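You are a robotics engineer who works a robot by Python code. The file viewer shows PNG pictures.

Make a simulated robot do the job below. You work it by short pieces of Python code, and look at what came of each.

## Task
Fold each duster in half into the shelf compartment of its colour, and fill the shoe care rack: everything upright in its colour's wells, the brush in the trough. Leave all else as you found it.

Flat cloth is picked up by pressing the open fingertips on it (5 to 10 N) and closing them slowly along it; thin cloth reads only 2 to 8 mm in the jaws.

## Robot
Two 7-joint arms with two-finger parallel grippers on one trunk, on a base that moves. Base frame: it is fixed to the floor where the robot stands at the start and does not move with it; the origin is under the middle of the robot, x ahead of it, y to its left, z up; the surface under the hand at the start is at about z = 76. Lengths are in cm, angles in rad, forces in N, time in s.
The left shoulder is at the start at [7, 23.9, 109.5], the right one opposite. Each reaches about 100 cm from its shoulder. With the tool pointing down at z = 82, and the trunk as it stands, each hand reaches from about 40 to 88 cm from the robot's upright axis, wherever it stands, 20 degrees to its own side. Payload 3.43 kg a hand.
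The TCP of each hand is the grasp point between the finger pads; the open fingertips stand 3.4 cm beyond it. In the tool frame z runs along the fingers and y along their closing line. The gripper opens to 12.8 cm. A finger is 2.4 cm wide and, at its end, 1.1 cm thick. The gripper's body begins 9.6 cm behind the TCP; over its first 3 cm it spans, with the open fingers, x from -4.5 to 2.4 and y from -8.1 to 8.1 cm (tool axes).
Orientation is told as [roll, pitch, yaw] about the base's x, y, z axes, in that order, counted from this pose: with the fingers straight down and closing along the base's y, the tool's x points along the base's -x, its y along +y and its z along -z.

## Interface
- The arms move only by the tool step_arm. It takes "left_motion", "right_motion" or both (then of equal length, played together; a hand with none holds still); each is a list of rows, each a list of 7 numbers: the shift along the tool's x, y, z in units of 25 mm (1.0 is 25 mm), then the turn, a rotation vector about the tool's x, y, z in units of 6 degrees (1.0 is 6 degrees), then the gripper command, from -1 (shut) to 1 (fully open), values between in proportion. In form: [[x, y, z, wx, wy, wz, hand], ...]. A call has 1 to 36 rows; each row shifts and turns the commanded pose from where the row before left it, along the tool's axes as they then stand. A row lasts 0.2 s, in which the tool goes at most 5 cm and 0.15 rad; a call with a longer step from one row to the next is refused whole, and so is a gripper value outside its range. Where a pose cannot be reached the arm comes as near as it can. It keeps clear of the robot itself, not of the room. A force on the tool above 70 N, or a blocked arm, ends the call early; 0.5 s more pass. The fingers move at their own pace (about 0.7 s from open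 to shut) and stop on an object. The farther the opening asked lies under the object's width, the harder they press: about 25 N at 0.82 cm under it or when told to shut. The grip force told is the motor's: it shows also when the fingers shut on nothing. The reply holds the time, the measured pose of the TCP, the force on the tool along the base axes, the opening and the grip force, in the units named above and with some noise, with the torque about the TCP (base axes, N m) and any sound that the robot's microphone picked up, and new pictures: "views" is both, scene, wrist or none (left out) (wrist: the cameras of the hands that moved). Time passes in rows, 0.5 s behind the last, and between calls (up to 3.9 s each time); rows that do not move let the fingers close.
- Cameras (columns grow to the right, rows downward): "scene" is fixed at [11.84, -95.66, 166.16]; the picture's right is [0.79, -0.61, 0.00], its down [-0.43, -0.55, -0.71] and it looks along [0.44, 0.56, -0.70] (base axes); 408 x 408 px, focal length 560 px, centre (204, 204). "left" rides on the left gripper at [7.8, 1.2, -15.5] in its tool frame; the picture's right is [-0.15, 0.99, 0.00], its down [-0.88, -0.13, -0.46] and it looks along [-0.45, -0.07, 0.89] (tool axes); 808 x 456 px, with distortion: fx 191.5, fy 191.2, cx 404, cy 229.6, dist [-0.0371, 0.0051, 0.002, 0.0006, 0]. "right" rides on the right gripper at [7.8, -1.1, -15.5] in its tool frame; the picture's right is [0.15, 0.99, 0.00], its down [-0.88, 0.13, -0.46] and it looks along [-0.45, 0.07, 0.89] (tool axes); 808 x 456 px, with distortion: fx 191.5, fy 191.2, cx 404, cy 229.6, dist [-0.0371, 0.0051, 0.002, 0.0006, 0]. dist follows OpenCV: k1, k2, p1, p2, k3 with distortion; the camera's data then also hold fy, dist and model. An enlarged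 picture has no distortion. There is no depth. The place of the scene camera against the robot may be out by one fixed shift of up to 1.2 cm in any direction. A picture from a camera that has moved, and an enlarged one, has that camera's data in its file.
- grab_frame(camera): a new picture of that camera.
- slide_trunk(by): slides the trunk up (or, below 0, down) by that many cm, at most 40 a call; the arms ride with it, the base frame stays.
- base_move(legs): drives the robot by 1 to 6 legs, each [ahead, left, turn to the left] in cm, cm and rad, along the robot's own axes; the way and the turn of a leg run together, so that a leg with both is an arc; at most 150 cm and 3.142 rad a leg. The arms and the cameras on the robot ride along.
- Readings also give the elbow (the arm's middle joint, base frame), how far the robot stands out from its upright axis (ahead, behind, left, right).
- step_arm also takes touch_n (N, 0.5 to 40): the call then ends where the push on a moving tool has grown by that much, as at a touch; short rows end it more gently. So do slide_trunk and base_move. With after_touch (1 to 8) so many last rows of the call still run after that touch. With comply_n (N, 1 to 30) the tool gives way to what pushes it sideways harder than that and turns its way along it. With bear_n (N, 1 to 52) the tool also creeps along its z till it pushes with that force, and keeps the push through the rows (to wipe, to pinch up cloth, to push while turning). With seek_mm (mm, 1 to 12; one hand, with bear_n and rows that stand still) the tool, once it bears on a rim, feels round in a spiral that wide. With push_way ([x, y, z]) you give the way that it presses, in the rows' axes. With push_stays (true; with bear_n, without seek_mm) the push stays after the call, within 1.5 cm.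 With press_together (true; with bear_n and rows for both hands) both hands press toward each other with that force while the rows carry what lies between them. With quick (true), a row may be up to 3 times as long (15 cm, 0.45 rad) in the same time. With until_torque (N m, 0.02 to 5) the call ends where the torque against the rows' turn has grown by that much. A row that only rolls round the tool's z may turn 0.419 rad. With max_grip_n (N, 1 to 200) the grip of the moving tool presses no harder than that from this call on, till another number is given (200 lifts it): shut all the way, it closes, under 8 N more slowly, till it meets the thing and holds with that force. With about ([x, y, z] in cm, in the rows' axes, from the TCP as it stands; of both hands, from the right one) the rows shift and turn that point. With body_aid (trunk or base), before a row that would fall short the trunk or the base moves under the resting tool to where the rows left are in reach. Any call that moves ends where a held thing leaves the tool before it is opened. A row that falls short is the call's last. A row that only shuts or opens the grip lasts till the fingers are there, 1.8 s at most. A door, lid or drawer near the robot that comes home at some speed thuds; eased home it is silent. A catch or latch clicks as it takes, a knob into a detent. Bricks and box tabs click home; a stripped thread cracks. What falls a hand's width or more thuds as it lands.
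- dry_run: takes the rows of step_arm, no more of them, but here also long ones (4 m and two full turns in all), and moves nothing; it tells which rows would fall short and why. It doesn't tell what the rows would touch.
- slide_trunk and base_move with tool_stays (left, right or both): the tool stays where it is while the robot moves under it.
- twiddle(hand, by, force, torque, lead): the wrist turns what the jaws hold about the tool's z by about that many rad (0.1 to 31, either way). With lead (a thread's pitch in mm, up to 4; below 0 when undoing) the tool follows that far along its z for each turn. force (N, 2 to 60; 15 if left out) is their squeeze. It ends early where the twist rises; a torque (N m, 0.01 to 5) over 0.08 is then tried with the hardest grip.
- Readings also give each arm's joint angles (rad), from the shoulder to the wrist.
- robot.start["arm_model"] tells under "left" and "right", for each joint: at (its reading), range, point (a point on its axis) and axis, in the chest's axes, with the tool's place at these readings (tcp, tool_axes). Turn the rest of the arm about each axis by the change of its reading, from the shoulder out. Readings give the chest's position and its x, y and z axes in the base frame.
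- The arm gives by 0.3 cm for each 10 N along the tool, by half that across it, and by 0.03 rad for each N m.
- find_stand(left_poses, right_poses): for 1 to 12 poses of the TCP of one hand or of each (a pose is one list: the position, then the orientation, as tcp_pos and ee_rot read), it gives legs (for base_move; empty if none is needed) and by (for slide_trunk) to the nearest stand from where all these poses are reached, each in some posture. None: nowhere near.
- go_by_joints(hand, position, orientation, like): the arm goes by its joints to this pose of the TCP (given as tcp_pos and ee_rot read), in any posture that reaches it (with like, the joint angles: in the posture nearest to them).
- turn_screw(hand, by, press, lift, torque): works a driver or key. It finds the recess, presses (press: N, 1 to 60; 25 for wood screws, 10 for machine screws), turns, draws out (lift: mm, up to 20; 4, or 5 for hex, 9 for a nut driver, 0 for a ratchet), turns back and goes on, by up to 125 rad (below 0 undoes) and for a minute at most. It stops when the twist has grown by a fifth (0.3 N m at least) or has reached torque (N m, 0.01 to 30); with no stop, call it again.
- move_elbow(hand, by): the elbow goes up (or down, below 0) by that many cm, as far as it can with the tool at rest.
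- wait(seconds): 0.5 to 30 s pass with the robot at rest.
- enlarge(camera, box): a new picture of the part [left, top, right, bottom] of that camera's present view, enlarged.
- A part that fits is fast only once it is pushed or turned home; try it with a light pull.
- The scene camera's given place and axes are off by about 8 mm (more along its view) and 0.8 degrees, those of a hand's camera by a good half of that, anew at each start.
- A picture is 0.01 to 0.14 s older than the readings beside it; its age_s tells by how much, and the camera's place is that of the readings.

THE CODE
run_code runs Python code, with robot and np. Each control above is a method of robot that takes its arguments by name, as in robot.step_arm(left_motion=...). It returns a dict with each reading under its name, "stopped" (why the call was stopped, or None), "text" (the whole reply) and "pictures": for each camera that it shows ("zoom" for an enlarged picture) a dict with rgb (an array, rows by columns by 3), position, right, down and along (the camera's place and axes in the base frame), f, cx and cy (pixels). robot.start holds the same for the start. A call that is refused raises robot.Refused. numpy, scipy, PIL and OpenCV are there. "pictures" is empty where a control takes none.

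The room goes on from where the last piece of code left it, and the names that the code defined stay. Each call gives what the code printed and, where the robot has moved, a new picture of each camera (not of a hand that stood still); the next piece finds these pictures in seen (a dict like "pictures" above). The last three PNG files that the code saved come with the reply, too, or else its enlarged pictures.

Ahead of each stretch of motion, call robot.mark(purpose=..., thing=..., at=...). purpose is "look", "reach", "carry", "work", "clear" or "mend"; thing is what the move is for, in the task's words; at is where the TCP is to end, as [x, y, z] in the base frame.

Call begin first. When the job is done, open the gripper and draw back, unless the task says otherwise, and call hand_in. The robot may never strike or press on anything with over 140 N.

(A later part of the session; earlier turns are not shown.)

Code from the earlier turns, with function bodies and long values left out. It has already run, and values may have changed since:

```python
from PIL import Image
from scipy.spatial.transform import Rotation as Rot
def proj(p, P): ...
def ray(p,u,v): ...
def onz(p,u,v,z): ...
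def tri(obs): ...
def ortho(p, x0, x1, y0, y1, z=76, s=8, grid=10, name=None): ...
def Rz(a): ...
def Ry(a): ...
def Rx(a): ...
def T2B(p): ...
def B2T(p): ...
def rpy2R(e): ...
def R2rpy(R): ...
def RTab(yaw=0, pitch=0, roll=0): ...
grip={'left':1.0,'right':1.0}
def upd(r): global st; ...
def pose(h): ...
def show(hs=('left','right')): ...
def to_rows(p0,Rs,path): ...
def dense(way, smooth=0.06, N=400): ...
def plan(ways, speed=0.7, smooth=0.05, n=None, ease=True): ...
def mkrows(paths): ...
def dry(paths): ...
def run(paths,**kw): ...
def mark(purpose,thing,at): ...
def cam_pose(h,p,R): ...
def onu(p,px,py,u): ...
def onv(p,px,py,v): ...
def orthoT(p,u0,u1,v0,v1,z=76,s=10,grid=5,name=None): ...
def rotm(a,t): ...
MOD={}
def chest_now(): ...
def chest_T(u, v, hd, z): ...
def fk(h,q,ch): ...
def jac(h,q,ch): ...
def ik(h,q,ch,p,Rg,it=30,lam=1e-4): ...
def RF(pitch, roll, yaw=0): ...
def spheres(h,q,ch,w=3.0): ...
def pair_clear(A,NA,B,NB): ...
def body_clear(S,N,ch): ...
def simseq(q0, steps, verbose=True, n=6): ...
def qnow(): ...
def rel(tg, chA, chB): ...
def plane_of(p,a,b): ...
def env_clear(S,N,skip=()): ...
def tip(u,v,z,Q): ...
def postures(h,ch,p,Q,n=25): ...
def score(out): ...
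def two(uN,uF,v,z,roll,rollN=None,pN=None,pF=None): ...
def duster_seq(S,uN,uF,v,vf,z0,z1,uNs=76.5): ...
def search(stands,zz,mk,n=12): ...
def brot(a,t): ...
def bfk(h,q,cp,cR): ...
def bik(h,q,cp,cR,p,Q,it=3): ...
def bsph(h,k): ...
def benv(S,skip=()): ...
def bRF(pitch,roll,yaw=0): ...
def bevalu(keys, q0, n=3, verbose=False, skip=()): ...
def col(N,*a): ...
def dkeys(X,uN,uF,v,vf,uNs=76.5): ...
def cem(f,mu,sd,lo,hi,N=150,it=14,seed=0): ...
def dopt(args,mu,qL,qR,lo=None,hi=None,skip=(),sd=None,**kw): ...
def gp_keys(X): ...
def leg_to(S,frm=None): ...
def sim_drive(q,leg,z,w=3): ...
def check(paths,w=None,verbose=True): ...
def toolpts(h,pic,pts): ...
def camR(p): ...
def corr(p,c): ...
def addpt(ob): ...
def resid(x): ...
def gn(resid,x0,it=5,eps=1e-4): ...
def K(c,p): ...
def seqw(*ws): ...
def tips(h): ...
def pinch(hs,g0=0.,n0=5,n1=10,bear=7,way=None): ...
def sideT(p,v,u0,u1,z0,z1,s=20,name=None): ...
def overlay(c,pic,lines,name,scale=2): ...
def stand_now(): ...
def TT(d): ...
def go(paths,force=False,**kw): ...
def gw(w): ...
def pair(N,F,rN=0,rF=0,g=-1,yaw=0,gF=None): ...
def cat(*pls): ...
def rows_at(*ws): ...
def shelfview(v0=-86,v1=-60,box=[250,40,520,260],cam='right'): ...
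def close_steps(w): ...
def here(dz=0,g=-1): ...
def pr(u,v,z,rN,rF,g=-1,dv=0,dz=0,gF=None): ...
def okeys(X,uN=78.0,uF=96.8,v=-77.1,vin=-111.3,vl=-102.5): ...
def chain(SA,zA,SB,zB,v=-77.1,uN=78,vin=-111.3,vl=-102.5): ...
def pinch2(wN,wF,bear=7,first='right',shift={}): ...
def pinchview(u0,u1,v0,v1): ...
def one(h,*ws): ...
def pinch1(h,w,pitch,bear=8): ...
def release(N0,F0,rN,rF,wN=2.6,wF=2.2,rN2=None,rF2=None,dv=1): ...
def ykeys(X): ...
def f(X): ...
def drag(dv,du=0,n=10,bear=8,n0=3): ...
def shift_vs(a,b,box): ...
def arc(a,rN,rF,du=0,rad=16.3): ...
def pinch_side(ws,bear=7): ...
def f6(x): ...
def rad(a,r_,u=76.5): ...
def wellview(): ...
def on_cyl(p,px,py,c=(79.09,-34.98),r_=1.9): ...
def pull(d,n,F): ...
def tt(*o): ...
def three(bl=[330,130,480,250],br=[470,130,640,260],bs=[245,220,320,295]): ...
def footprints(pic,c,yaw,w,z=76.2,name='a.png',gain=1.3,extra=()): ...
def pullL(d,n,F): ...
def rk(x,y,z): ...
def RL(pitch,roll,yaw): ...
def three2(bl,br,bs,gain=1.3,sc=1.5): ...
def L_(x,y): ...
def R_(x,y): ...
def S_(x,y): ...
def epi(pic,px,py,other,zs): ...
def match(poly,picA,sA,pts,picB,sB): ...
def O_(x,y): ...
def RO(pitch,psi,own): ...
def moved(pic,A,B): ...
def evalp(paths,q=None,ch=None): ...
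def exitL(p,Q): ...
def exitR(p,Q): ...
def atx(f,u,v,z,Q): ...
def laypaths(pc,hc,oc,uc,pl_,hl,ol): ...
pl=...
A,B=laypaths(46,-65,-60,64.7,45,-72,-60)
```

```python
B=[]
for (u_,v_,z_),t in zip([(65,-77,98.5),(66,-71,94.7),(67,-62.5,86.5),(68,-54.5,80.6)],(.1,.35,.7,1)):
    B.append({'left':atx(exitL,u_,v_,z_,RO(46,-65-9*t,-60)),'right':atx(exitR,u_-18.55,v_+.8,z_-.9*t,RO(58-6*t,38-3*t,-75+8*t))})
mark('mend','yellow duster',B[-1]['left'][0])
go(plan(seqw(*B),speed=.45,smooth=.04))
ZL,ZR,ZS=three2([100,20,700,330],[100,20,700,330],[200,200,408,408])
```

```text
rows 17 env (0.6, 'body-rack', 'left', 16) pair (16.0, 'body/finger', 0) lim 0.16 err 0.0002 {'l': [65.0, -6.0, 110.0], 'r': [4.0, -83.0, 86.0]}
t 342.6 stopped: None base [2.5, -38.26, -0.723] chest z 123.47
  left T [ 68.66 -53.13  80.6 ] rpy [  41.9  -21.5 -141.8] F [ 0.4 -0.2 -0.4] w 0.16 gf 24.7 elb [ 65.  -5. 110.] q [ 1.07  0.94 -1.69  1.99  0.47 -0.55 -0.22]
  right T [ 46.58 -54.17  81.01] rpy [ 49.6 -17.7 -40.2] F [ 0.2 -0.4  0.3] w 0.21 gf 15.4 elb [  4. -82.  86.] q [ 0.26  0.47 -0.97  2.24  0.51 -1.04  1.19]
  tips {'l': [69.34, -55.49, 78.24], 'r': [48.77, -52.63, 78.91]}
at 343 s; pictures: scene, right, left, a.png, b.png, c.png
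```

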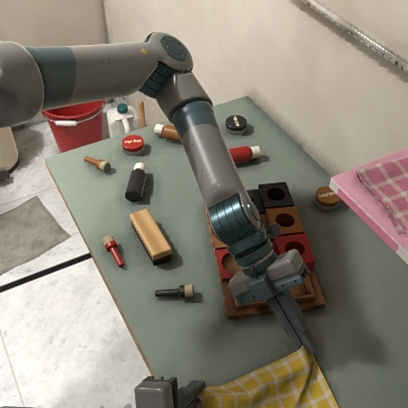

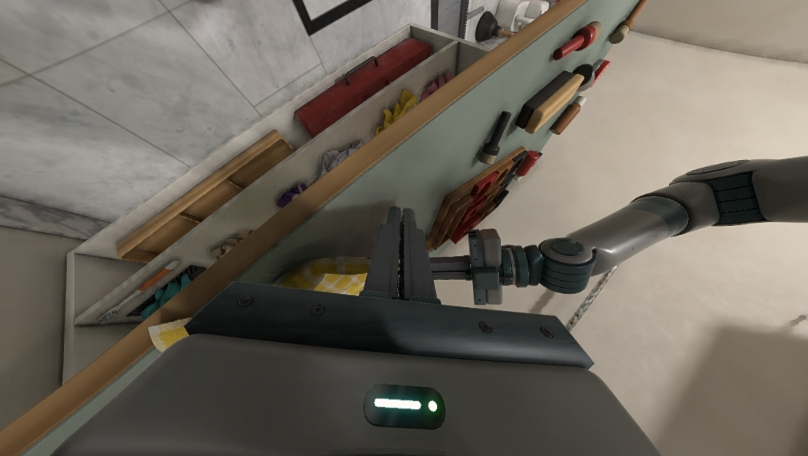

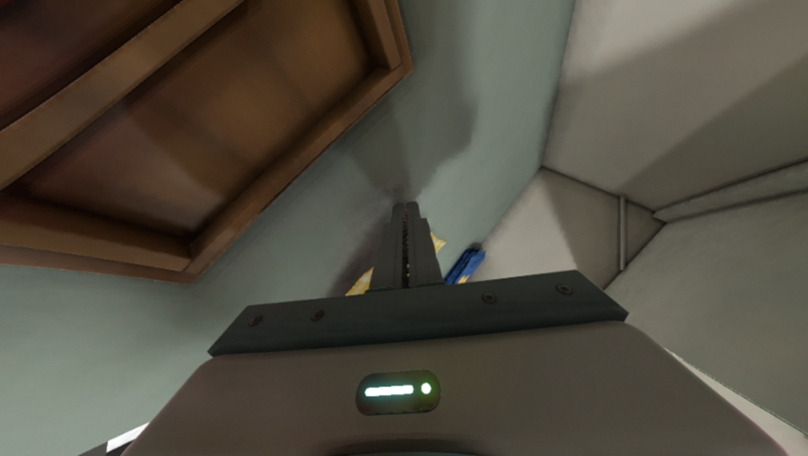

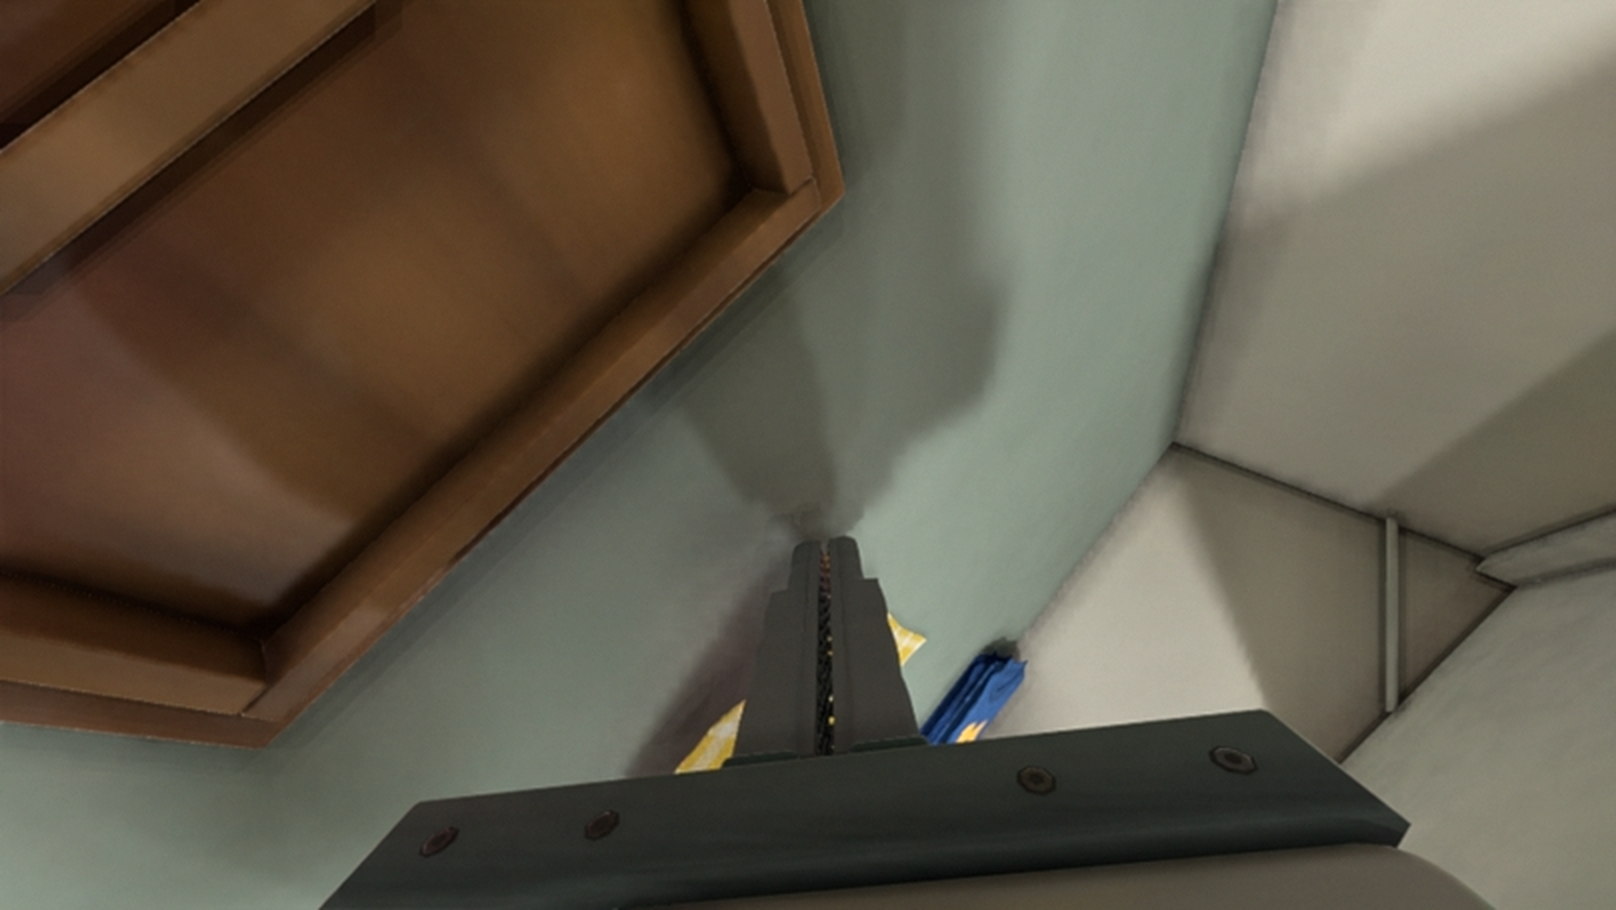

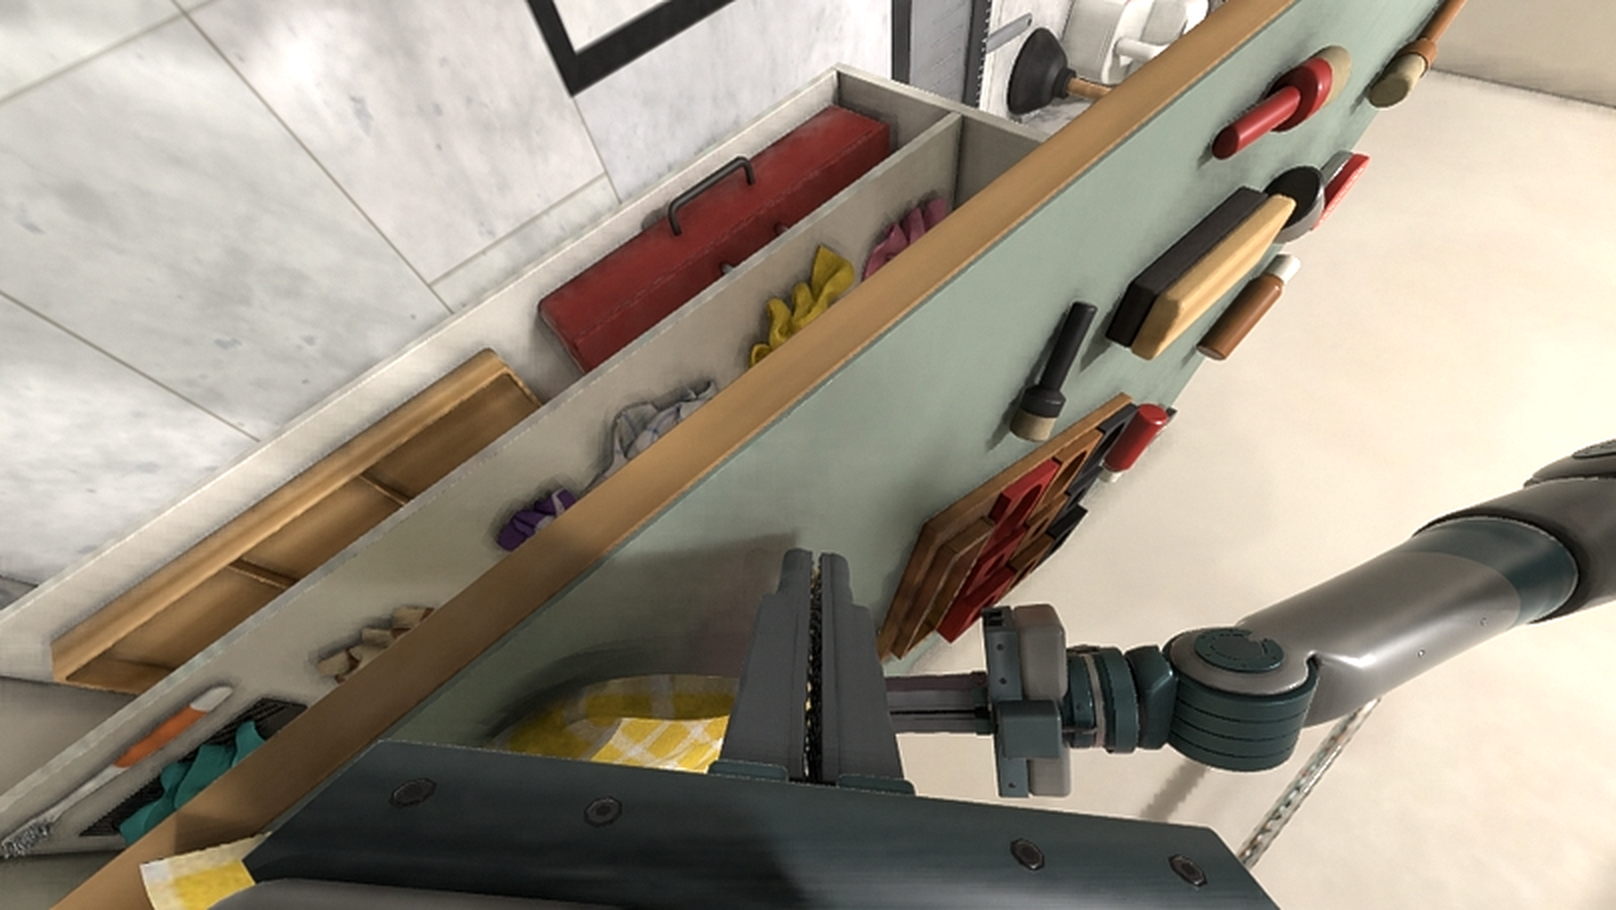

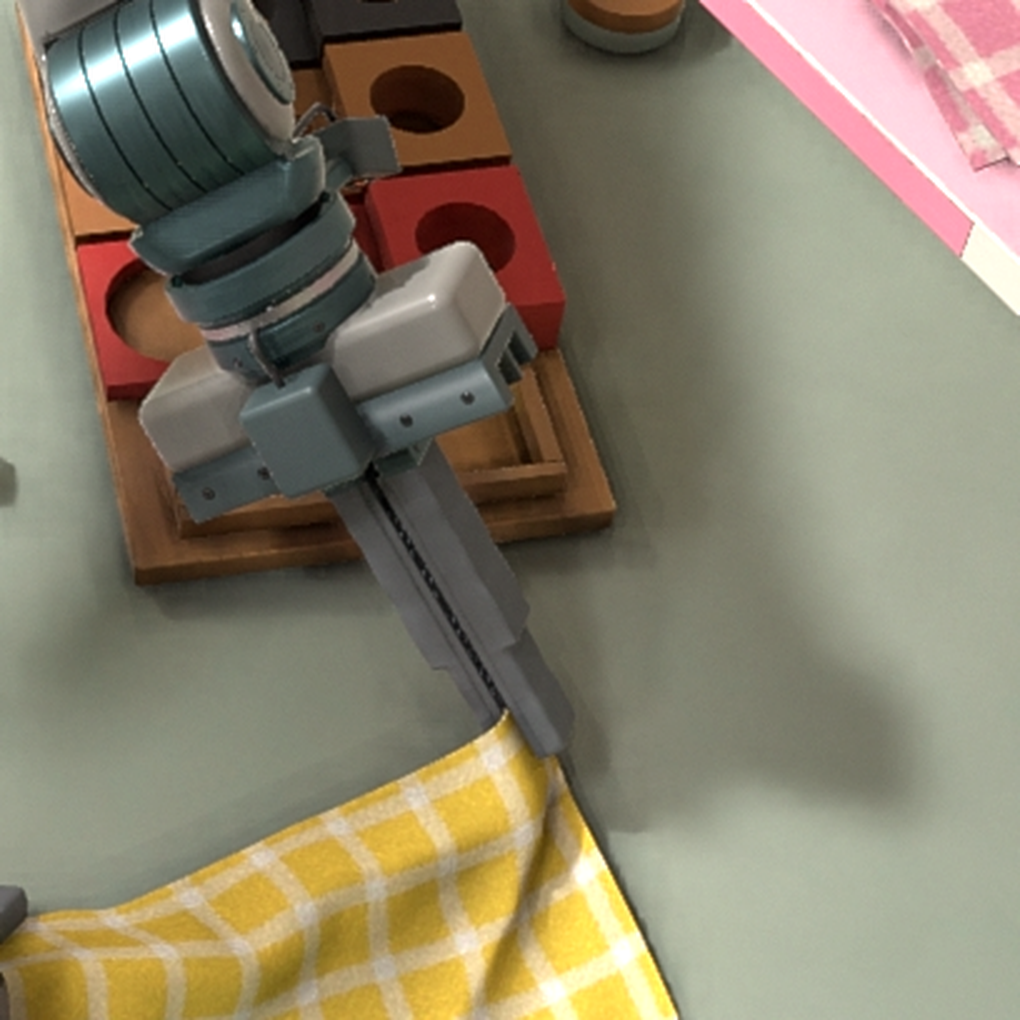

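```python
print('far right',B2T(onz(ZL,925/2,640/2,76.15)).round(1),'near right',B2T(onz(ZR,143/2,866/2,76.1)).round(1),B2T(onz(ZR,160/2,908/2,76.1)).round(1))
orthoT(ZS,42,76,-74,-44,76.3,26,2,'a.png');
```

```text
far right [ 66.3 -78.   76.2] near right [ 41.8 -71.   76.1] [ 43.2 -72.7  76.1]
at 343 s; pictures: a.png
```

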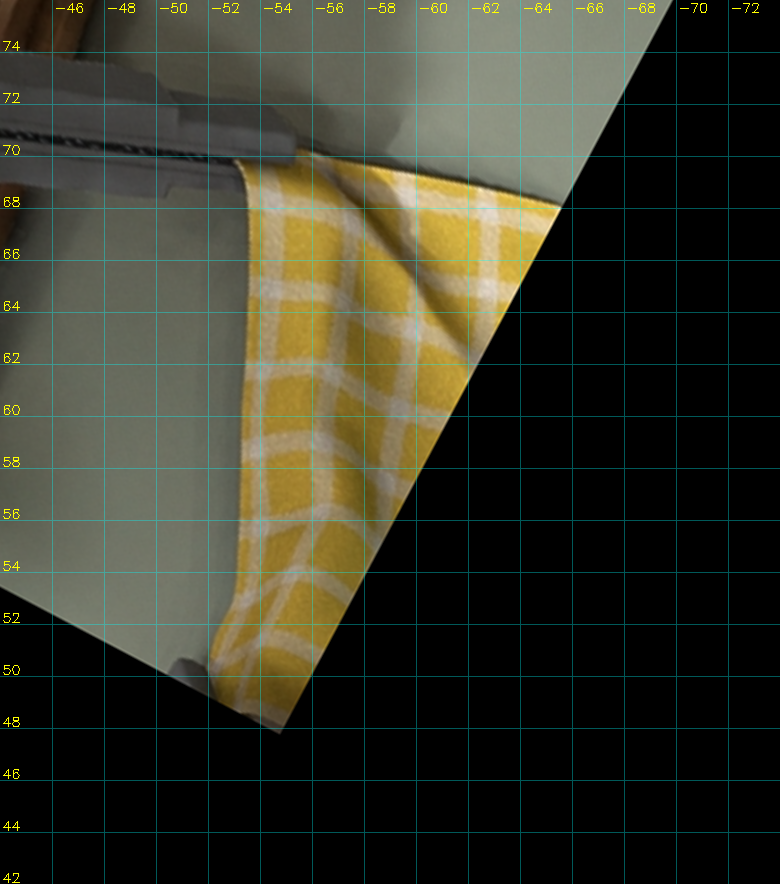

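```python
QL=RO(46,-78,-60); QR=RO(52,26,-67)
W=[{'left':atx(exitL,68.7,-53.6,80.4,QL),'right':atx(exitR,50.8,-48.7,79.2,QR)}]
pl=plan(seqw(*W),speed=.25)
def back(w,d,dz,g): return {h:(w[h][0]-d*w[h][1][:,2]+[0,0,dz],w[h][1],g) for h in w}
o=back(W[0],0,.4,gw(1.6))
rel_=rows_at(o,o,o,back(W[0],.8,.4,gw(1.8)),back(W[0],2,.4,gw(2)),back(W[0],3.6,.5,gw(2.2)),back(W[0],5.2,.8,gw(2.4)),back(W[0],6.5,1.5,gw(2.6)))
mark('mend','yellow duster',W[0]['right'][0])
go(cat(pl,rel_))
ZL,ZR,ZS=three2([100,20,700,330],[100,20,700,330],[130,260,360,408])
```

```text
rows 15 env (0.1, 'body-rack', 'left', 4) pair (15.1, 'body/finger', 7) lim 0.06 err 0.0001 {'l': [65.0, -0.0, 116.0], 'r': [3.0, -76.0, 83.0]}
t 346.4 stopped: None base [2.5, -38.26, -0.723] chest z 123.48
  left T [ 68.68 -47.99  86.43] rpy [  41.9  -20.8 -146.4] F [-0.7 -0.3 -0.2] w 2.65 gf 0.1 elb [ 65.  -0. 116.] q [ 1.27  1.1  -1.83  2.11  0.68 -0.47 -0.41]
  right T [ 43.31 -51.53  86.57] rpy [ 49.5 -18.  -49.2] F [ 0.7 -0.3  0.2] w 2.59 gf 0.1 elb [  3. -76.  83.] q [ 0.15  0.35 -0.95  2.46  0.24 -1.32  1.34]
  tips {'l': [69.19, -50.38, 84.07], 'r': [45.71, -50.36, 84.47]}
at 346 s; pictures: scene, right, left, a.png, b.png, c.png
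```

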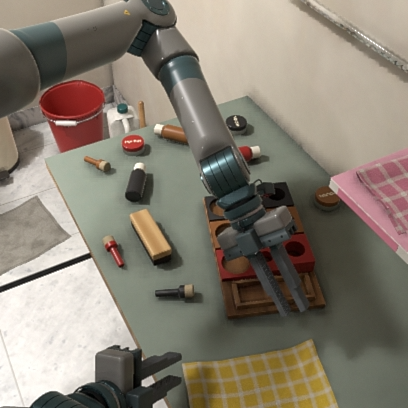

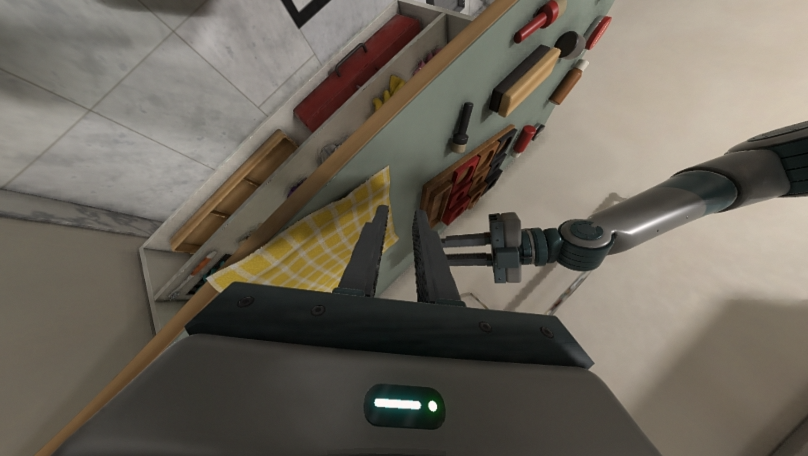

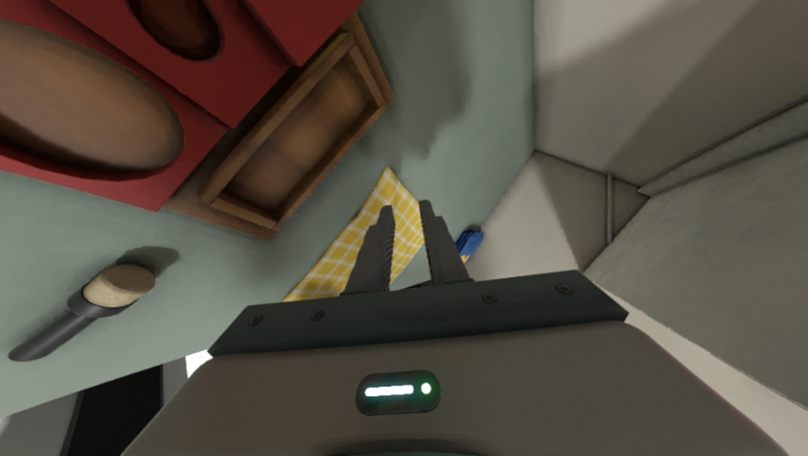

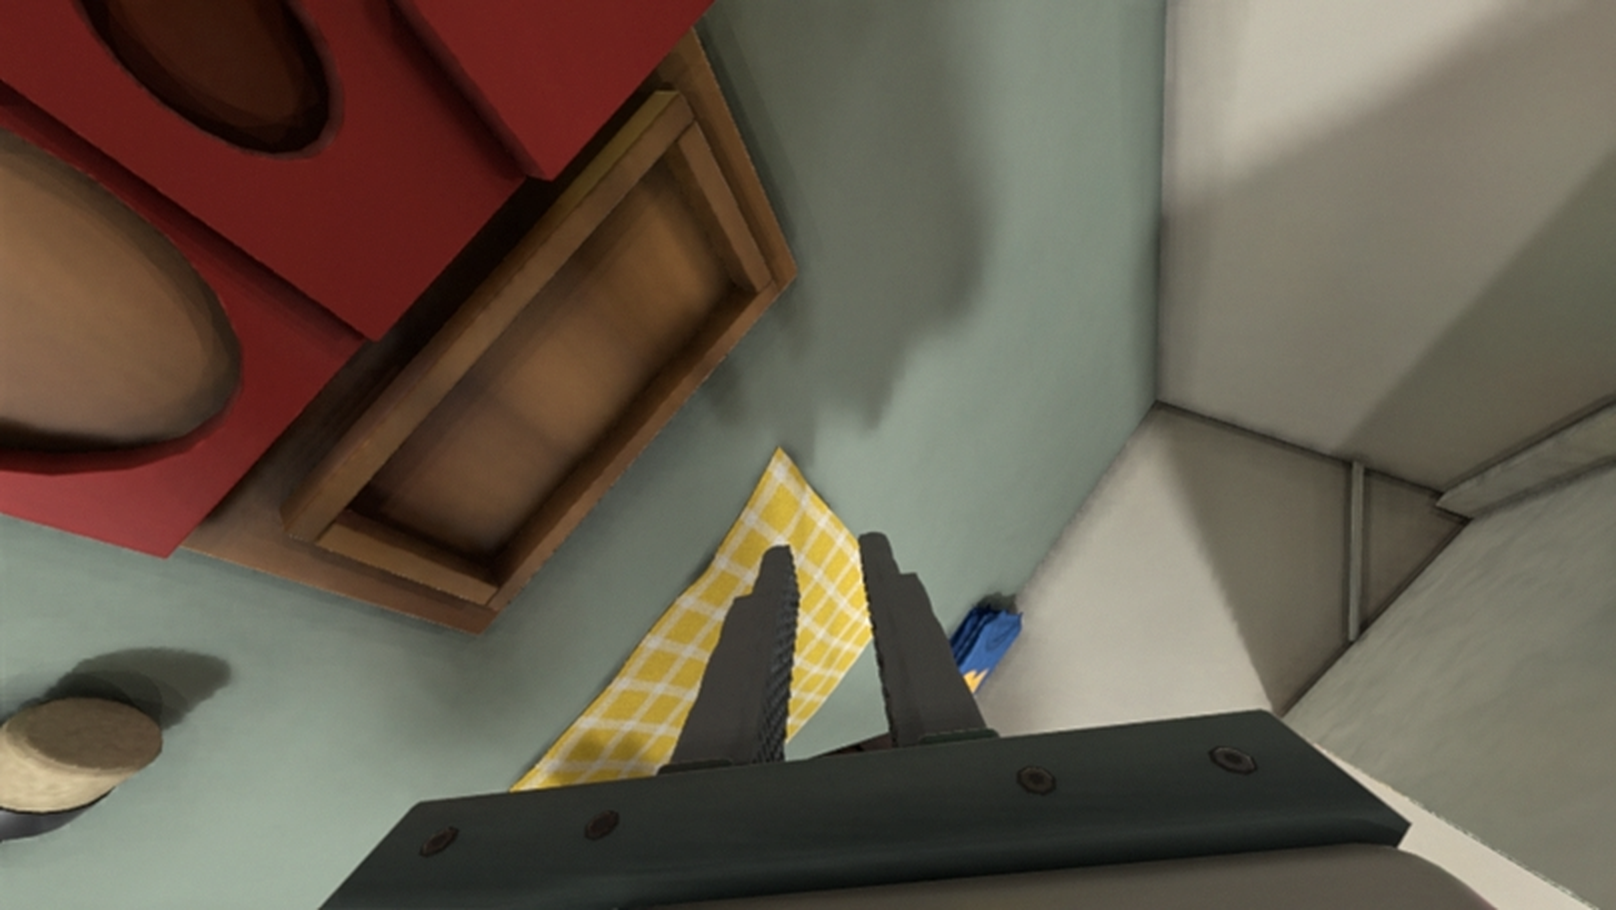

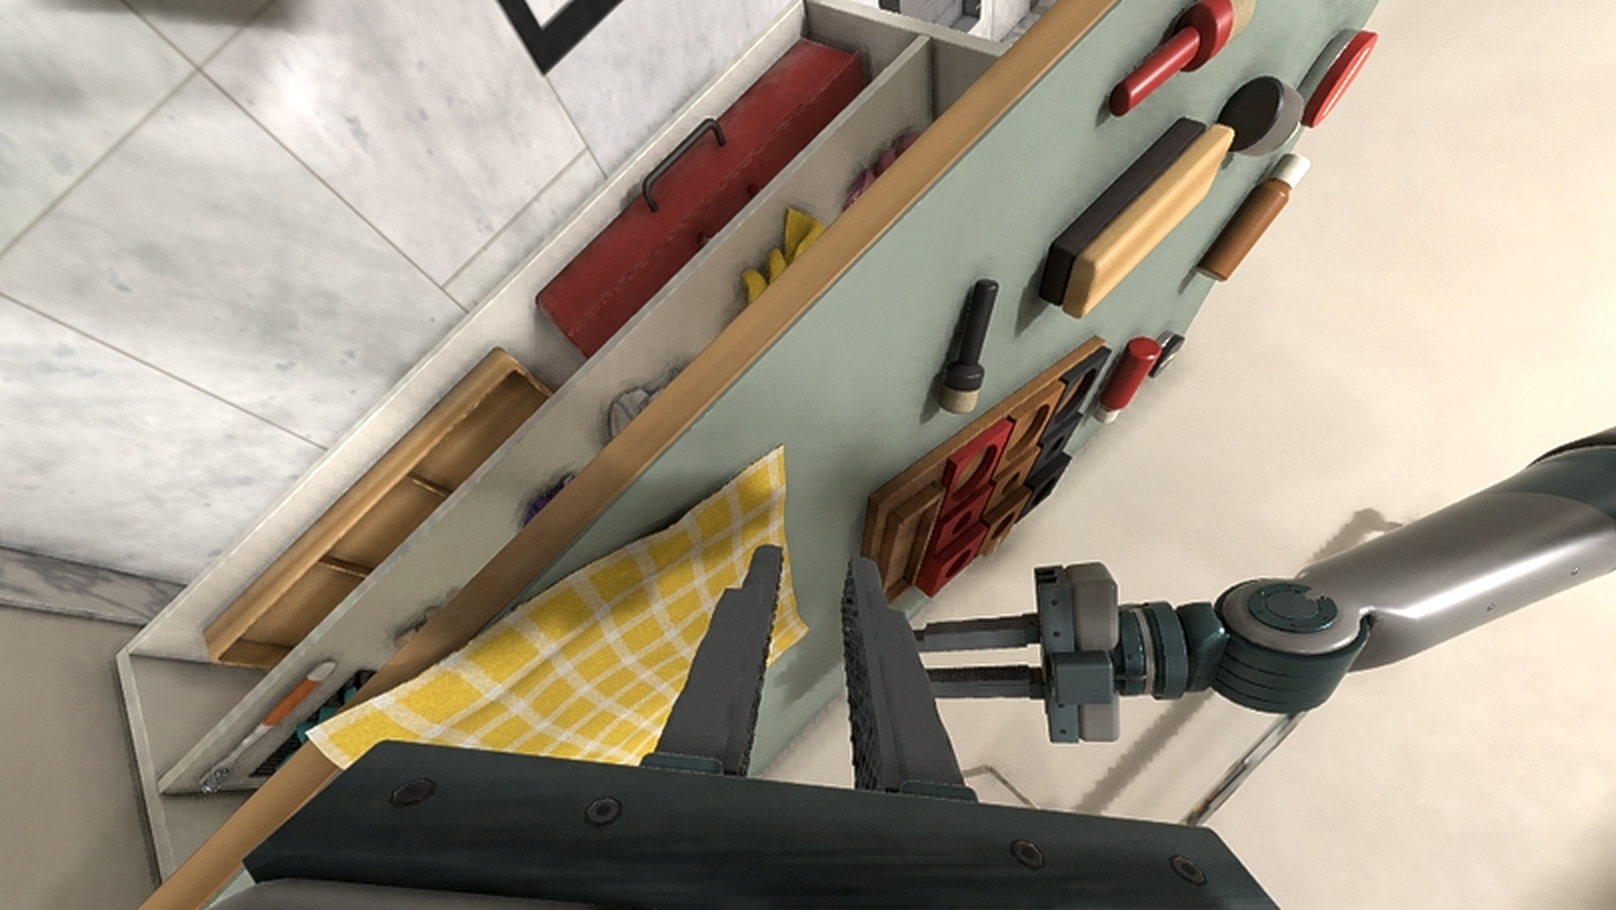

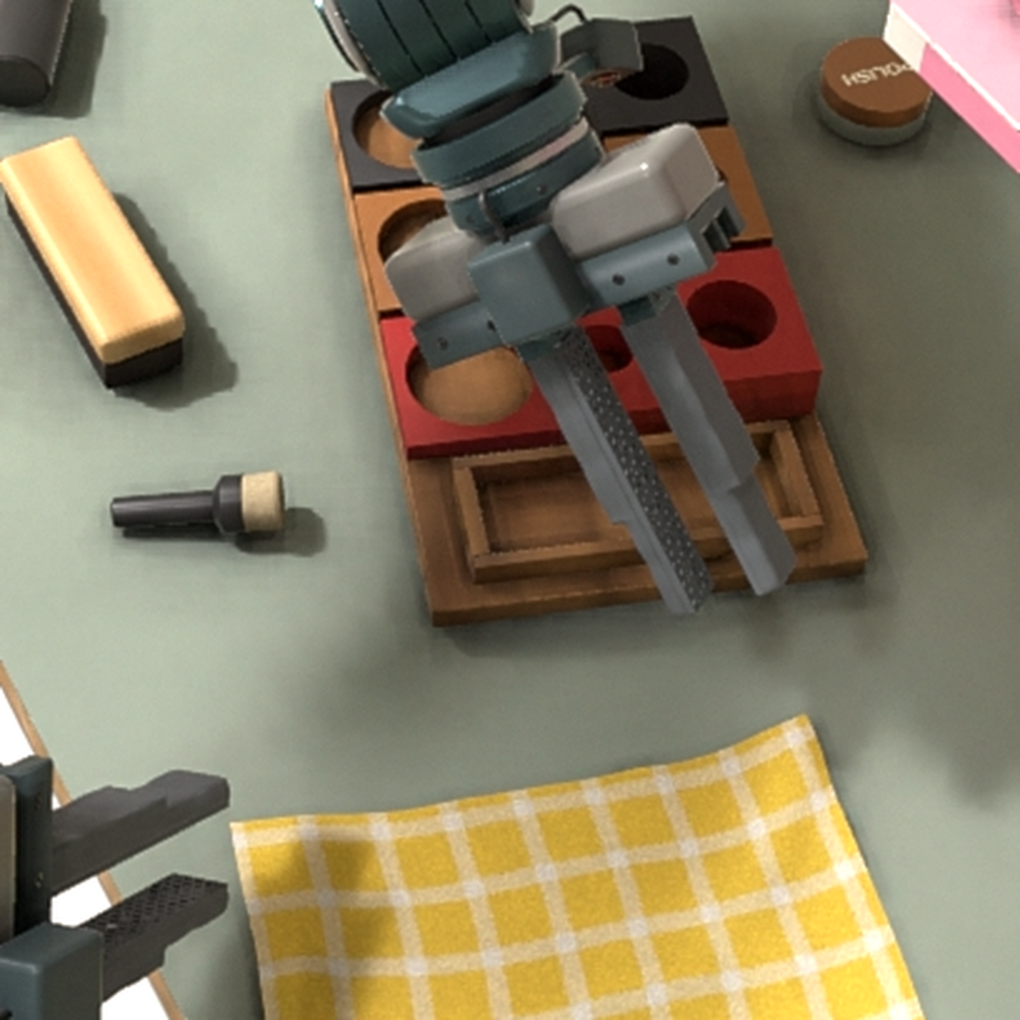

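```python
print('near-left',tt(S_(231,823),R_(783,446)),'far-left',tt(S_(804,715),L_(779,447),R_(807,630)),'near-right',B2T(onz(ZR,307/2,732/2,76.1)).round(2))
Image.fromarray(np.hstack([orthoT(ZS,38,76,-82,-42,76.15,16,2),orthoT(ZR,38,76,-82,-42,76.15,16,2)])).save('a.png')
Image.fromarray(orthoT(ZL,38,76,-82,-42,76.15,20,2)).save('b.png')
```

```text
near-left (array([ 48.72, -46.13,  76.28]), array([0.11, 0.11])) far-left (array([ 72.06, -52.78,  75.89]), array([0.22, 0.13, 0.24])) near-right [ 40.98 -68.19  76.1 ]
at 346 s; pictures: a.png, b.png
```

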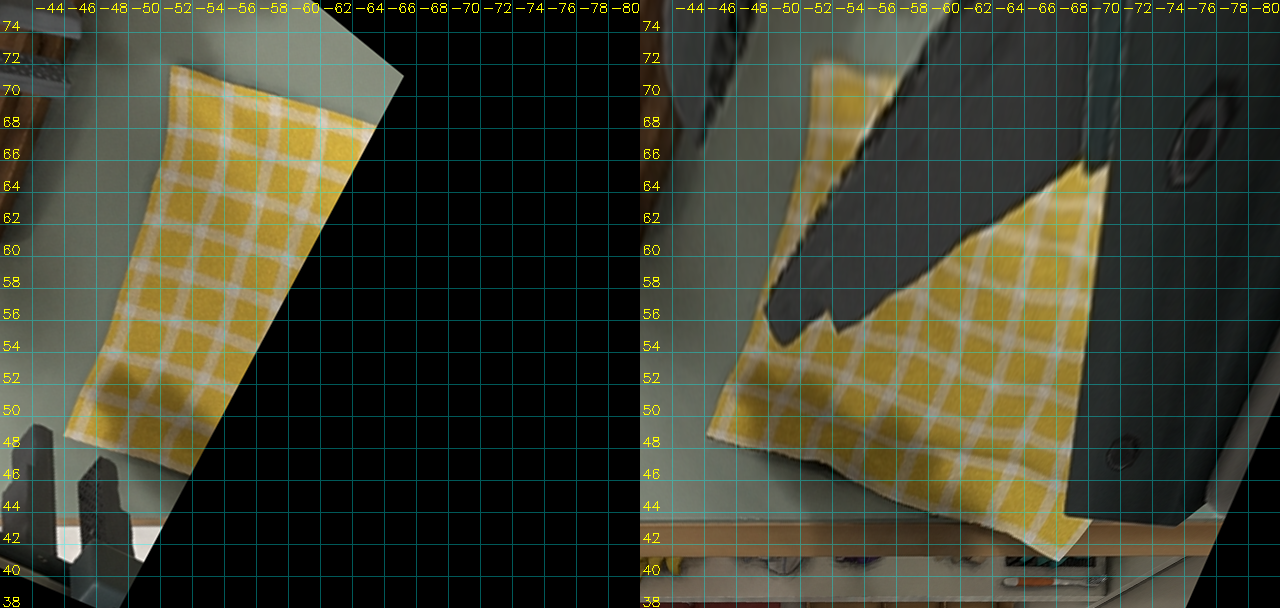

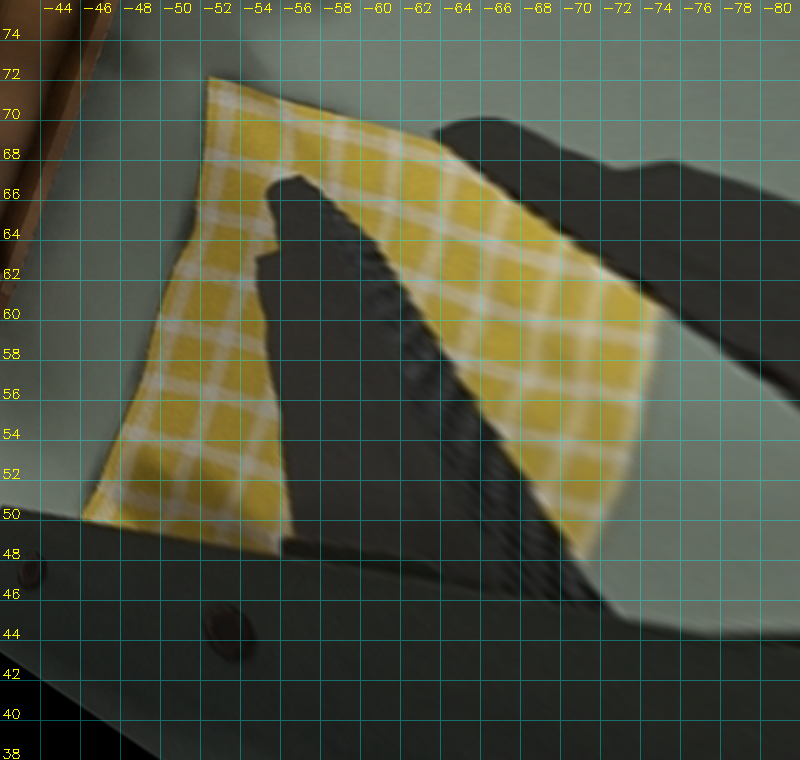

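```python
PF,PN=24,35; D=18.4; YW=-17
Sn=stand_now(); z0=chest_now()[0][2]
def seqY(S,z):
    cA=chest_T(*Sn,z0); cB=chest_T(*S,z0); cC=chest_T(*S,z)
    return [('s',cA,None),('turn',cB,None),
     ('pre',cB,TT(pair((47.5,-58,84),(65,-63.3,84),0,0,yaw=YW))),
     ('pinch',cB,TT(pair((48.7,-58.3,77.2),(66.3,-63.7,77),0,0,yaw=YW))),
     ('lift',cB,TT(pair((47.5,-62,97),(65,-66,97),10,30,yaw=-12))),
     ('lift2',cB,TT(pair((47,-70,113),(65.3,-71,113),20,52,yaw=-3))),
     ('top',cC,TT(pr(50,-84,125.5,30,62))),
     ('in1',cC,TT(pr(65,-95,125.5,30,63))),
     ('in',cC,TT(pr(79.2,-96,124.5,30,63))),
     ('lay1',cC,TT(pr(79.2,-92,119,30,52))),
     ('lay',cC,TT(pr(79.2,-86,113.7,30,40)))]
print(sim_drive(qnow(),leg_to((9.5,-38,-45.5)),z0))
q,_=simseq(qnow(),seqY((9.5,-38,-45.5),122),verbose=2,n=8)
```

```text
[(4.1, 'wrist-shelf', 'left', np.float64(1.0)), (4.3, 'wrist-shelf', 'left', np.float64(0.95)), (4.5, 'wrist-shelf', 'left', np.float64(0.9))]
s        env (6.3, 'l:body-rack') pair (21.2, 'body/finger') body 5 lim 0.05 err 0.000
      l [ 1.27  1.1  -1.83  2.11  0.68 -0.47 -0.41] elb [ 65.   0. 116.]
      r [ 0.15  0.35 -0.95  2.46  0.24 -1.32  1.34] elb [  3. -76.  83.]
turn     env (4.1, 'l:wrist-shelf') pair (21.2, 'body/finger') body 5 lim 0.05 err 0.000
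      l [ 1.27  1.1  -1.83  2.11  0.68 -0.47 -0.41] elb [ 72. -15. 116.]
      r [ 0.15  0.35 -0.95  2.46  0.24 -1.32  1.34] elb [ -6. -74.  83.]
pre      env (6.3, 'l:wrist-shelf') pair (3.6, 'cam/body') body 6 lim 0.06 err 0.000
      l [ 0.83  0.62 -1.06  2.12  0.63 -1.93  1.61] elb [ 67. -30. 100.]
      r [ 0.58  0.05 -1.33  2.24  0.11 -1.93  0.97] elb [ 15. -76.  88.]
pinch    env (8.5, 'l:fore-shelf') pair (3.6, 'cam/body') body 6 lim 0.10 err 0.000
      l [ 0.75  0.63 -1.12  1.99  0.53 -1.76  1.58] elb [ 66. -28.  98.]
      r [ 0.53  0.11 -1.38  2.1   0.05 -1.72  0.98] elb [ 12. -76.  87.]
lift     env (6.8, 'l:body-shelf') pair (3.7, 'cam/body') body 6 lim 0.00 err 0.000
      l [ 0.8   0.76 -0.76  2.35  0.75 -1.69  1.81] elb [ 69. -24. 103.]
      r [ 1.25  0.03 -1.49  2.35  0.73 -2.01  1.4 ] elb [ 27. -87. 110.]
lift2    env (6.9, 'l:body-shelf') pair (4.9, 'cam/body') body 10 lim 0.00 err 0.000
      l [ 0.96  0.64 -0.6   2.39  0.73 -1.74  2.05] elb [ 70. -31. 106.]
      r [ 1.56  0.18 -1.21  2.36  1.11 -1.99  1.11] elb [ 24. -93. 124.]
top      env (-0.1, 'l:upper-shelf') pair (5.5, 'cam/body') body 15 lim 0.03 err 0.000
      l [ 1.24  0.4  -0.63  2.01  0.62 -1.66  2.01] elb [ 69. -43. 112.]
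      r [ 1.74  0.39 -1.09  2.06  1.17 -1.88  0.54] elb [ 16. -97. 131.]
in1      env (-1.2, 'l:upper-shelf') pair (5.6, 'cam/body') body 18 lim 0.17 err 0.000
      l [ 1.34  0.31 -0.64  1.34  0.65 -1.22  1.68] elb [ 68. -47. 115.]
      r [ 1.72  0.25 -1.18  1.44  1.01 -1.57  0.13] elb [ 21. -94. 130.]
in       env (-0.5, 'l:upper-shelf') pair (5.7, 'cam/body') body 14 lim 0.27 err 0.000
      l [ 1.51  0.24 -0.59  0.66  0.87 -0.92  1.19] elb [ 67. -50. 122.]
      r [ 1.77 -0.13 -1.2   0.67  0.98 -1.3  -0.17] elb [ 32. -82. 132.]
lay1     env (3.0, 'l:upper-shelf') pair (5.4, 'cam/body') body 14 lim 0.28 err 0.000
      l [ 1.47  0.3  -0.65  0.77  0.83 -1.09  1.22] elb [ 68. -48. 120.]
      r [ 1.69 -0.09 -1.25  0.91  0.91 -1.33  0.02] elb [ 32. -84. 128.]
lay      env (1.5, 'l:upper-shelf') pair (4.3, 'cam/body') body 14 lim 0.30 err 0.000
      l [ 1.41  0.39 -0.71  0.92  0.82 -1.28  1.22] elb [ 70. -44. 118.]
      r [ 1.61 -0.1  -1.31  1.08  0.84 -1.38  0.2 ] elb [ 32. -84. 125.]
at 346 s; pictures: none, as the robot has not moved
```

```python
def elbow_sim(h,q,ch,dz):
    q=np.array(q,float); p,Q,pts,_=fk(h,q,ch); z1=pts[3][2]+dz
    for it in range(200):
        e=z1-fk(h,q,ch)[2][3][2]
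        if abs(e)<.2: break
        J=np.zeros((6,7)); gz=np.zeros(7); p0,Q0,P0,_=fk(h,q,ch)
        for j in range(7):
            d=np.zeros(7); d[j]=1e-4; p1,Q1,P1,_=fk(h,q+d,ch); J[:3,j]=(p1-p0)/1e-4/30; J[3:,j]=Rot.from_matrix(Q1@Q0.T).as_rotvec()/1e-4; gz[j]=(P1[3][2]-P0[3][2])/1e-4
        n=np.linalg.svd(J)[2][-1]; s=n@gz
        if abs(s)<1: break
        q,_=ik(h,q+n*np.clip(e/s,-.04,.04),ch,p,Q)
    return q
for S,zA,zB,dl_,dr_ in(((9.5,-38,-45.5),123.5,123.5,12,0),((9.5,-38,-45.5),128,126,12,0),((10.5,-39,-45.5),130,128,10,0)):
    print(S,zA,zB,dl_); z0=zA; sq=seqY(S,zB)
    q,_=simseq(qnow(),sq[:3],verbose=0,n=8)
    q['left']=elbow_sim('left',q['left'],sq[2][1],dl_); q['right']=elbow_sim('right',q['right'],sq[2][1],dr_)
    q,_=simseq(q,sq[2:],verbose=1,n=8); print(q['left'].round(2),q['right'].round(2))
z0=chest_now()[0][2]
```

```text
(9.5, -38, -45.5) 123.5 123.5 12
pre      env (4.0, 'l:fore-shelf') pair (3.6, 'cam/body') body 6 lim 0.08 err 0.000
pinch    env (4.1, 'l:fore-shelf') pair (3.6, 'cam/body') body 6 lim 0.11 err 0.000
lift     env (4.6, 'l:fore-shelf') pair (3.7, 'cam/body') body 6 lim 0.00 err 0.000
lift2    env (6.9, 'l:body-shelf') pair (4.9, 'cam/body') body 10 lim 0.00 err 0.000
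top      env (10.3, 'l:body-shelf') pair (5.5, 'cam/body') body 15 lim 0.03 err 0.000
in1      env (3.4, 'l:wrist-upper') pair (5.6, 'cam/body') body 18 lim 0.18 err 0.000
in       env (3.5, 'r:flange-upper') pair (5.7, 'cam/body') body 14 lim 0.29 err 0.000
lay1     env (3.8, 'r:wrist-upper') pair (5.4, 'cam/body') body 14 lim 0.29 err 0.000
lay      env (4.8, 'l:body-shelf') pair (4.3, 'cam/body') body 14 lim 0.30 err 0.000
[ 1.56  0.5  -1.22  0.93  1.17 -1.07  1.37] [ 1.59 -0.1  -1.32  1.09  0.82 -1.37  0.21]
(9.5, -38, -45.5) 128 126 12
pre      env (4.5, 'l:fore-shelf') pair (3.6, 'cam/body') body 6 lim 0.20 err 0.000
pinch    env (4.5, 'l:fore-shelf') pair (3.6, 'cam/body') body 6 lim 0.23 err 0.000
lift     env (4.8, 'l:fore-shelf') pair (3.7, 'cam/body') body 6 lim 0.00 err 0.000
lift2    env (6.9, 'l:body-shelf') pair (4.9, 'cam/body') body 10 lim 0.00 err 0.000
top      env (10.3, 'l:body-shelf') pair (5.5, 'cam/body') body 15 lim 0.02 err 0.000
in1      env (3.4, 'l:wrist-upper') pair (5.6, 'cam/body') body 18 lim 0.18 err 0.000
in       env (3.5, 'r:flange-upper') pair (5.7, 'cam/body') body 14 lim 0.31 err 0.000
lay1     env (3.7, 'r:wrist-upper') pair (5.4, 'cam/body') body 14 lim 0.31 err 0.000
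lay      env (4.8, 'l:body-shelf') pair (4.3, 'cam/body') body 15 lim 0.31 err 0.000
[ 1.53  0.51 -1.24  0.95  1.16 -1.03  1.39] [ 1.55 -0.09 -1.32  1.11  0.78 -1.35  0.23]
(10.5, -39, -45.5) 130 128 10
pre      env (4.7, 'l:fore-shelf') pair (3.6, 'cam/body') body 5 lim 0.24 err 0.000
pinch    env (4.7, 'l:fore-shelf') pair (3.6, 'cam/body') body 5 lim 0.26 err 0.000
lift     env (5.0, 'l:fore-shelf') pair (3.7, 'cam/body') body 6 lim 0.00 err 0.000
lift2    env (6.9, 'l:body-shelf') pair (4.9, 'cam/body') body 9 lim 0.00 err 0.000
top      env (9.3, 'r:upper-rwall') pair (5.5, 'cam/body') body 13 lim 0.02 err 0.000
in1      env (3.4, 'l:wrist-upper') pair (5.6, 'cam/body') body 18 lim 0.19 err 0.000
in       env (3.5, 'r:wrist-upper') pair (5.7, 'cam/body') body 15 lim 0.36 err 0.000
lay1     env (3.6, 'r:wrist-upper') pair (5.4, 'cam/body') body 15 lim 0.36 err 0.000
lay      env (4.8, 'l:body-shelf') pair (4.3, 'cam/body') body 15 lim 0.33 err 0.000
[ 1.46  0.55 -1.17  1.05  1.08 -1.05  1.43] [ 1.53 -0.07 -1.36  1.19  0.77 -1.36  0.29]
at 346 s; pictures: none, as the robot has not moved
```

```python
def seqY(S,z):
    cA=chest_T(*Sn,z0); cB=chest_T(*S,z0); cC=chest_T(*S,z)
    return [('s',cA,None),('turn',cB,None),
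     ('pre',cB,TT(pair((48,-58,82),(65.6,-63.3,82),0,0,yaw=YW))),
     ('pinch',cB,TT(pair((48.7,-58.3,77.2),(66.3,-63.7,77),0,0,yaw=YW))),
     ('lift',cB,TT(pair((49.5,-64,91),(67.6,-67.2,91),0,20,yaw=-10))),
     ('lift2',cB,TT(pair((49,-82,106),(67.4,-82,106),8,45,yaw=0))),
     ('top',cC,TT(pr(52,-90,125,24,60))),
     ('in1',cC,TT(pr(65,-95,125.5,30,63))),
     ('in',cC,TT(pr(79.2,-96,124.5,30,63))),
     ('lay1',cC,TT(pr(79.2,-92,119,30,52))),
     ('lay',cC,TT(pr(79.2,-86,113.7,30,40)))]
for S,zA,zB,dl_,dr_ in(((8.7,-37.5,-45.5),123.5,123.5,12,0),((8,-37.5,-47),123.5,123.5,12,0)):
    print(S,zA,zB,dl_); z0=zA; sq=seqY(S,zB)
    q,_=simseq(qnow(),sq[:3],verbose=1,n=8)
    q['left']=elbow_sim('left',q['left'],sq[2][1],dl_)
    q,_=simseq(q,sq[2:],verbose=1,n=8); print(q['left'].round(2),q['right'].round(2))
```

```text
(8.7, -37.5, -45.5) 123.5 123.5 12
s        env (6.3, 'l:body-rack') pair (21.2, 'body/finger') body 5 lim 0.05 err 0.000
turn     env (4.8, 'l:wrist-shelf') pair (21.2, 'body/finger') body 5 lim 0.05 err 0.000
pre      env (7.0, 'l:wrist-shelf') pair (3.7, 'cam/body') body 6 lim 0.07 err 0.000
pre      env (4.6, 'l:fore-shelf') pair (3.7, 'cam/body') body 6 lim 0.16 err 0.000
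pinch    env (4.6, 'l:fore-shelf') pair (3.6, 'cam/body') body 6 lim 0.17 err 0.000
lift     env (4.1, 'l:fore-shelf') pair (3.7, 'cam/body') body 7 lim 0.10 err 0.000
lift2    env (4.2, 'l:fore-shelf') pair (5.2, 'cam/body') body 11 lim 0.09 err 0.000
top      env (5.0, 'l:fore-shelf') pair (5.8, 'cam/body') body 18 lim 0.01 err 0.000
in1      env (3.4, 'l:wrist-upper') pair (5.7, 'cam/body') body 17 lim 0.04 err 0.000
in       env (3.5, 'r:wrist-upper') pair (5.7, 'cam/body') body 13 lim 0.21 err 0.000
lay1     env (3.8, 'r:wrist-upper') pair (5.4, 'cam/body') body 14 lim 0.22 err 0.000
lay      env (4.8, 'l:body-shelf') pair (4.3, 'cam/body') body 14 lim 0.23 err 0.000
[ 1.56  0.47 -1.19  0.86  1.16 -1.06  1.32] [ 1.46 -0.17 -1.05  1.04  0.58 -1.46  0.05]
(8, -37.5, -47) 123.5 123.5 12
s        env (6.3, 'l:body-rack') pair (21.2, 'body/finger') body 5 lim 0.05 err 0.000
turn     env (5.2, 'l:wrist-shelf') pair (21.2, 'body/finger') body 5 lim 0.05 err 0.000
pre      env (7.5, 'l:wrist-shelf') pair (3.7, 'cam/body') body 6 lim 0.08 err 0.000
pre      env (4.6, 'l:fore-shelf') pair (3.7, 'cam/body') body 6 lim 0.18 err 0.000
pinch    env (4.6, 'l:fore-shelf') pair (3.6, 'cam/body') body 6 lim 0.19 err 0.000
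lift     env (4.2, 'l:fore-shelf') pair (3.7, 'cam/body') body 6 lim 0.12 err 0.000
lift2    env (4.4, 'l:fore-shelf') pair (5.2, 'cam/body') body 11 lim 0.11 err 0.000
top      env (5.4, 'l:fore-shelf') pair (5.8, 'cam/body') body 17 lim 0.04 err 0.000
in1      env (3.4, 'l:wrist-upper') pair (5.7, 'cam/body') body 17 lim 0.07 err 0.000
in       env (3.4, 'r:wrist-upper') pair (5.7, 'cam/body') body 12 lim 0.12 err 0.000
lay1     env (3.7, 'r:wrist-upper') pair (5.4, 'cam/body') body 13 lim 0.13 err 0.000
lay      env (4.8, 'l:body-shelf') pair (4.3, 'cam/body') body 13 lim 0.18 err 0.000
[ 1.56  0.51 -1.21  0.87  1.19 -1.05  1.31] [ 1.48 -0.23 -1.05  0.95  0.59 -1.41  0.02]
at 346 s; pictures: none, as the robot has not moved
```

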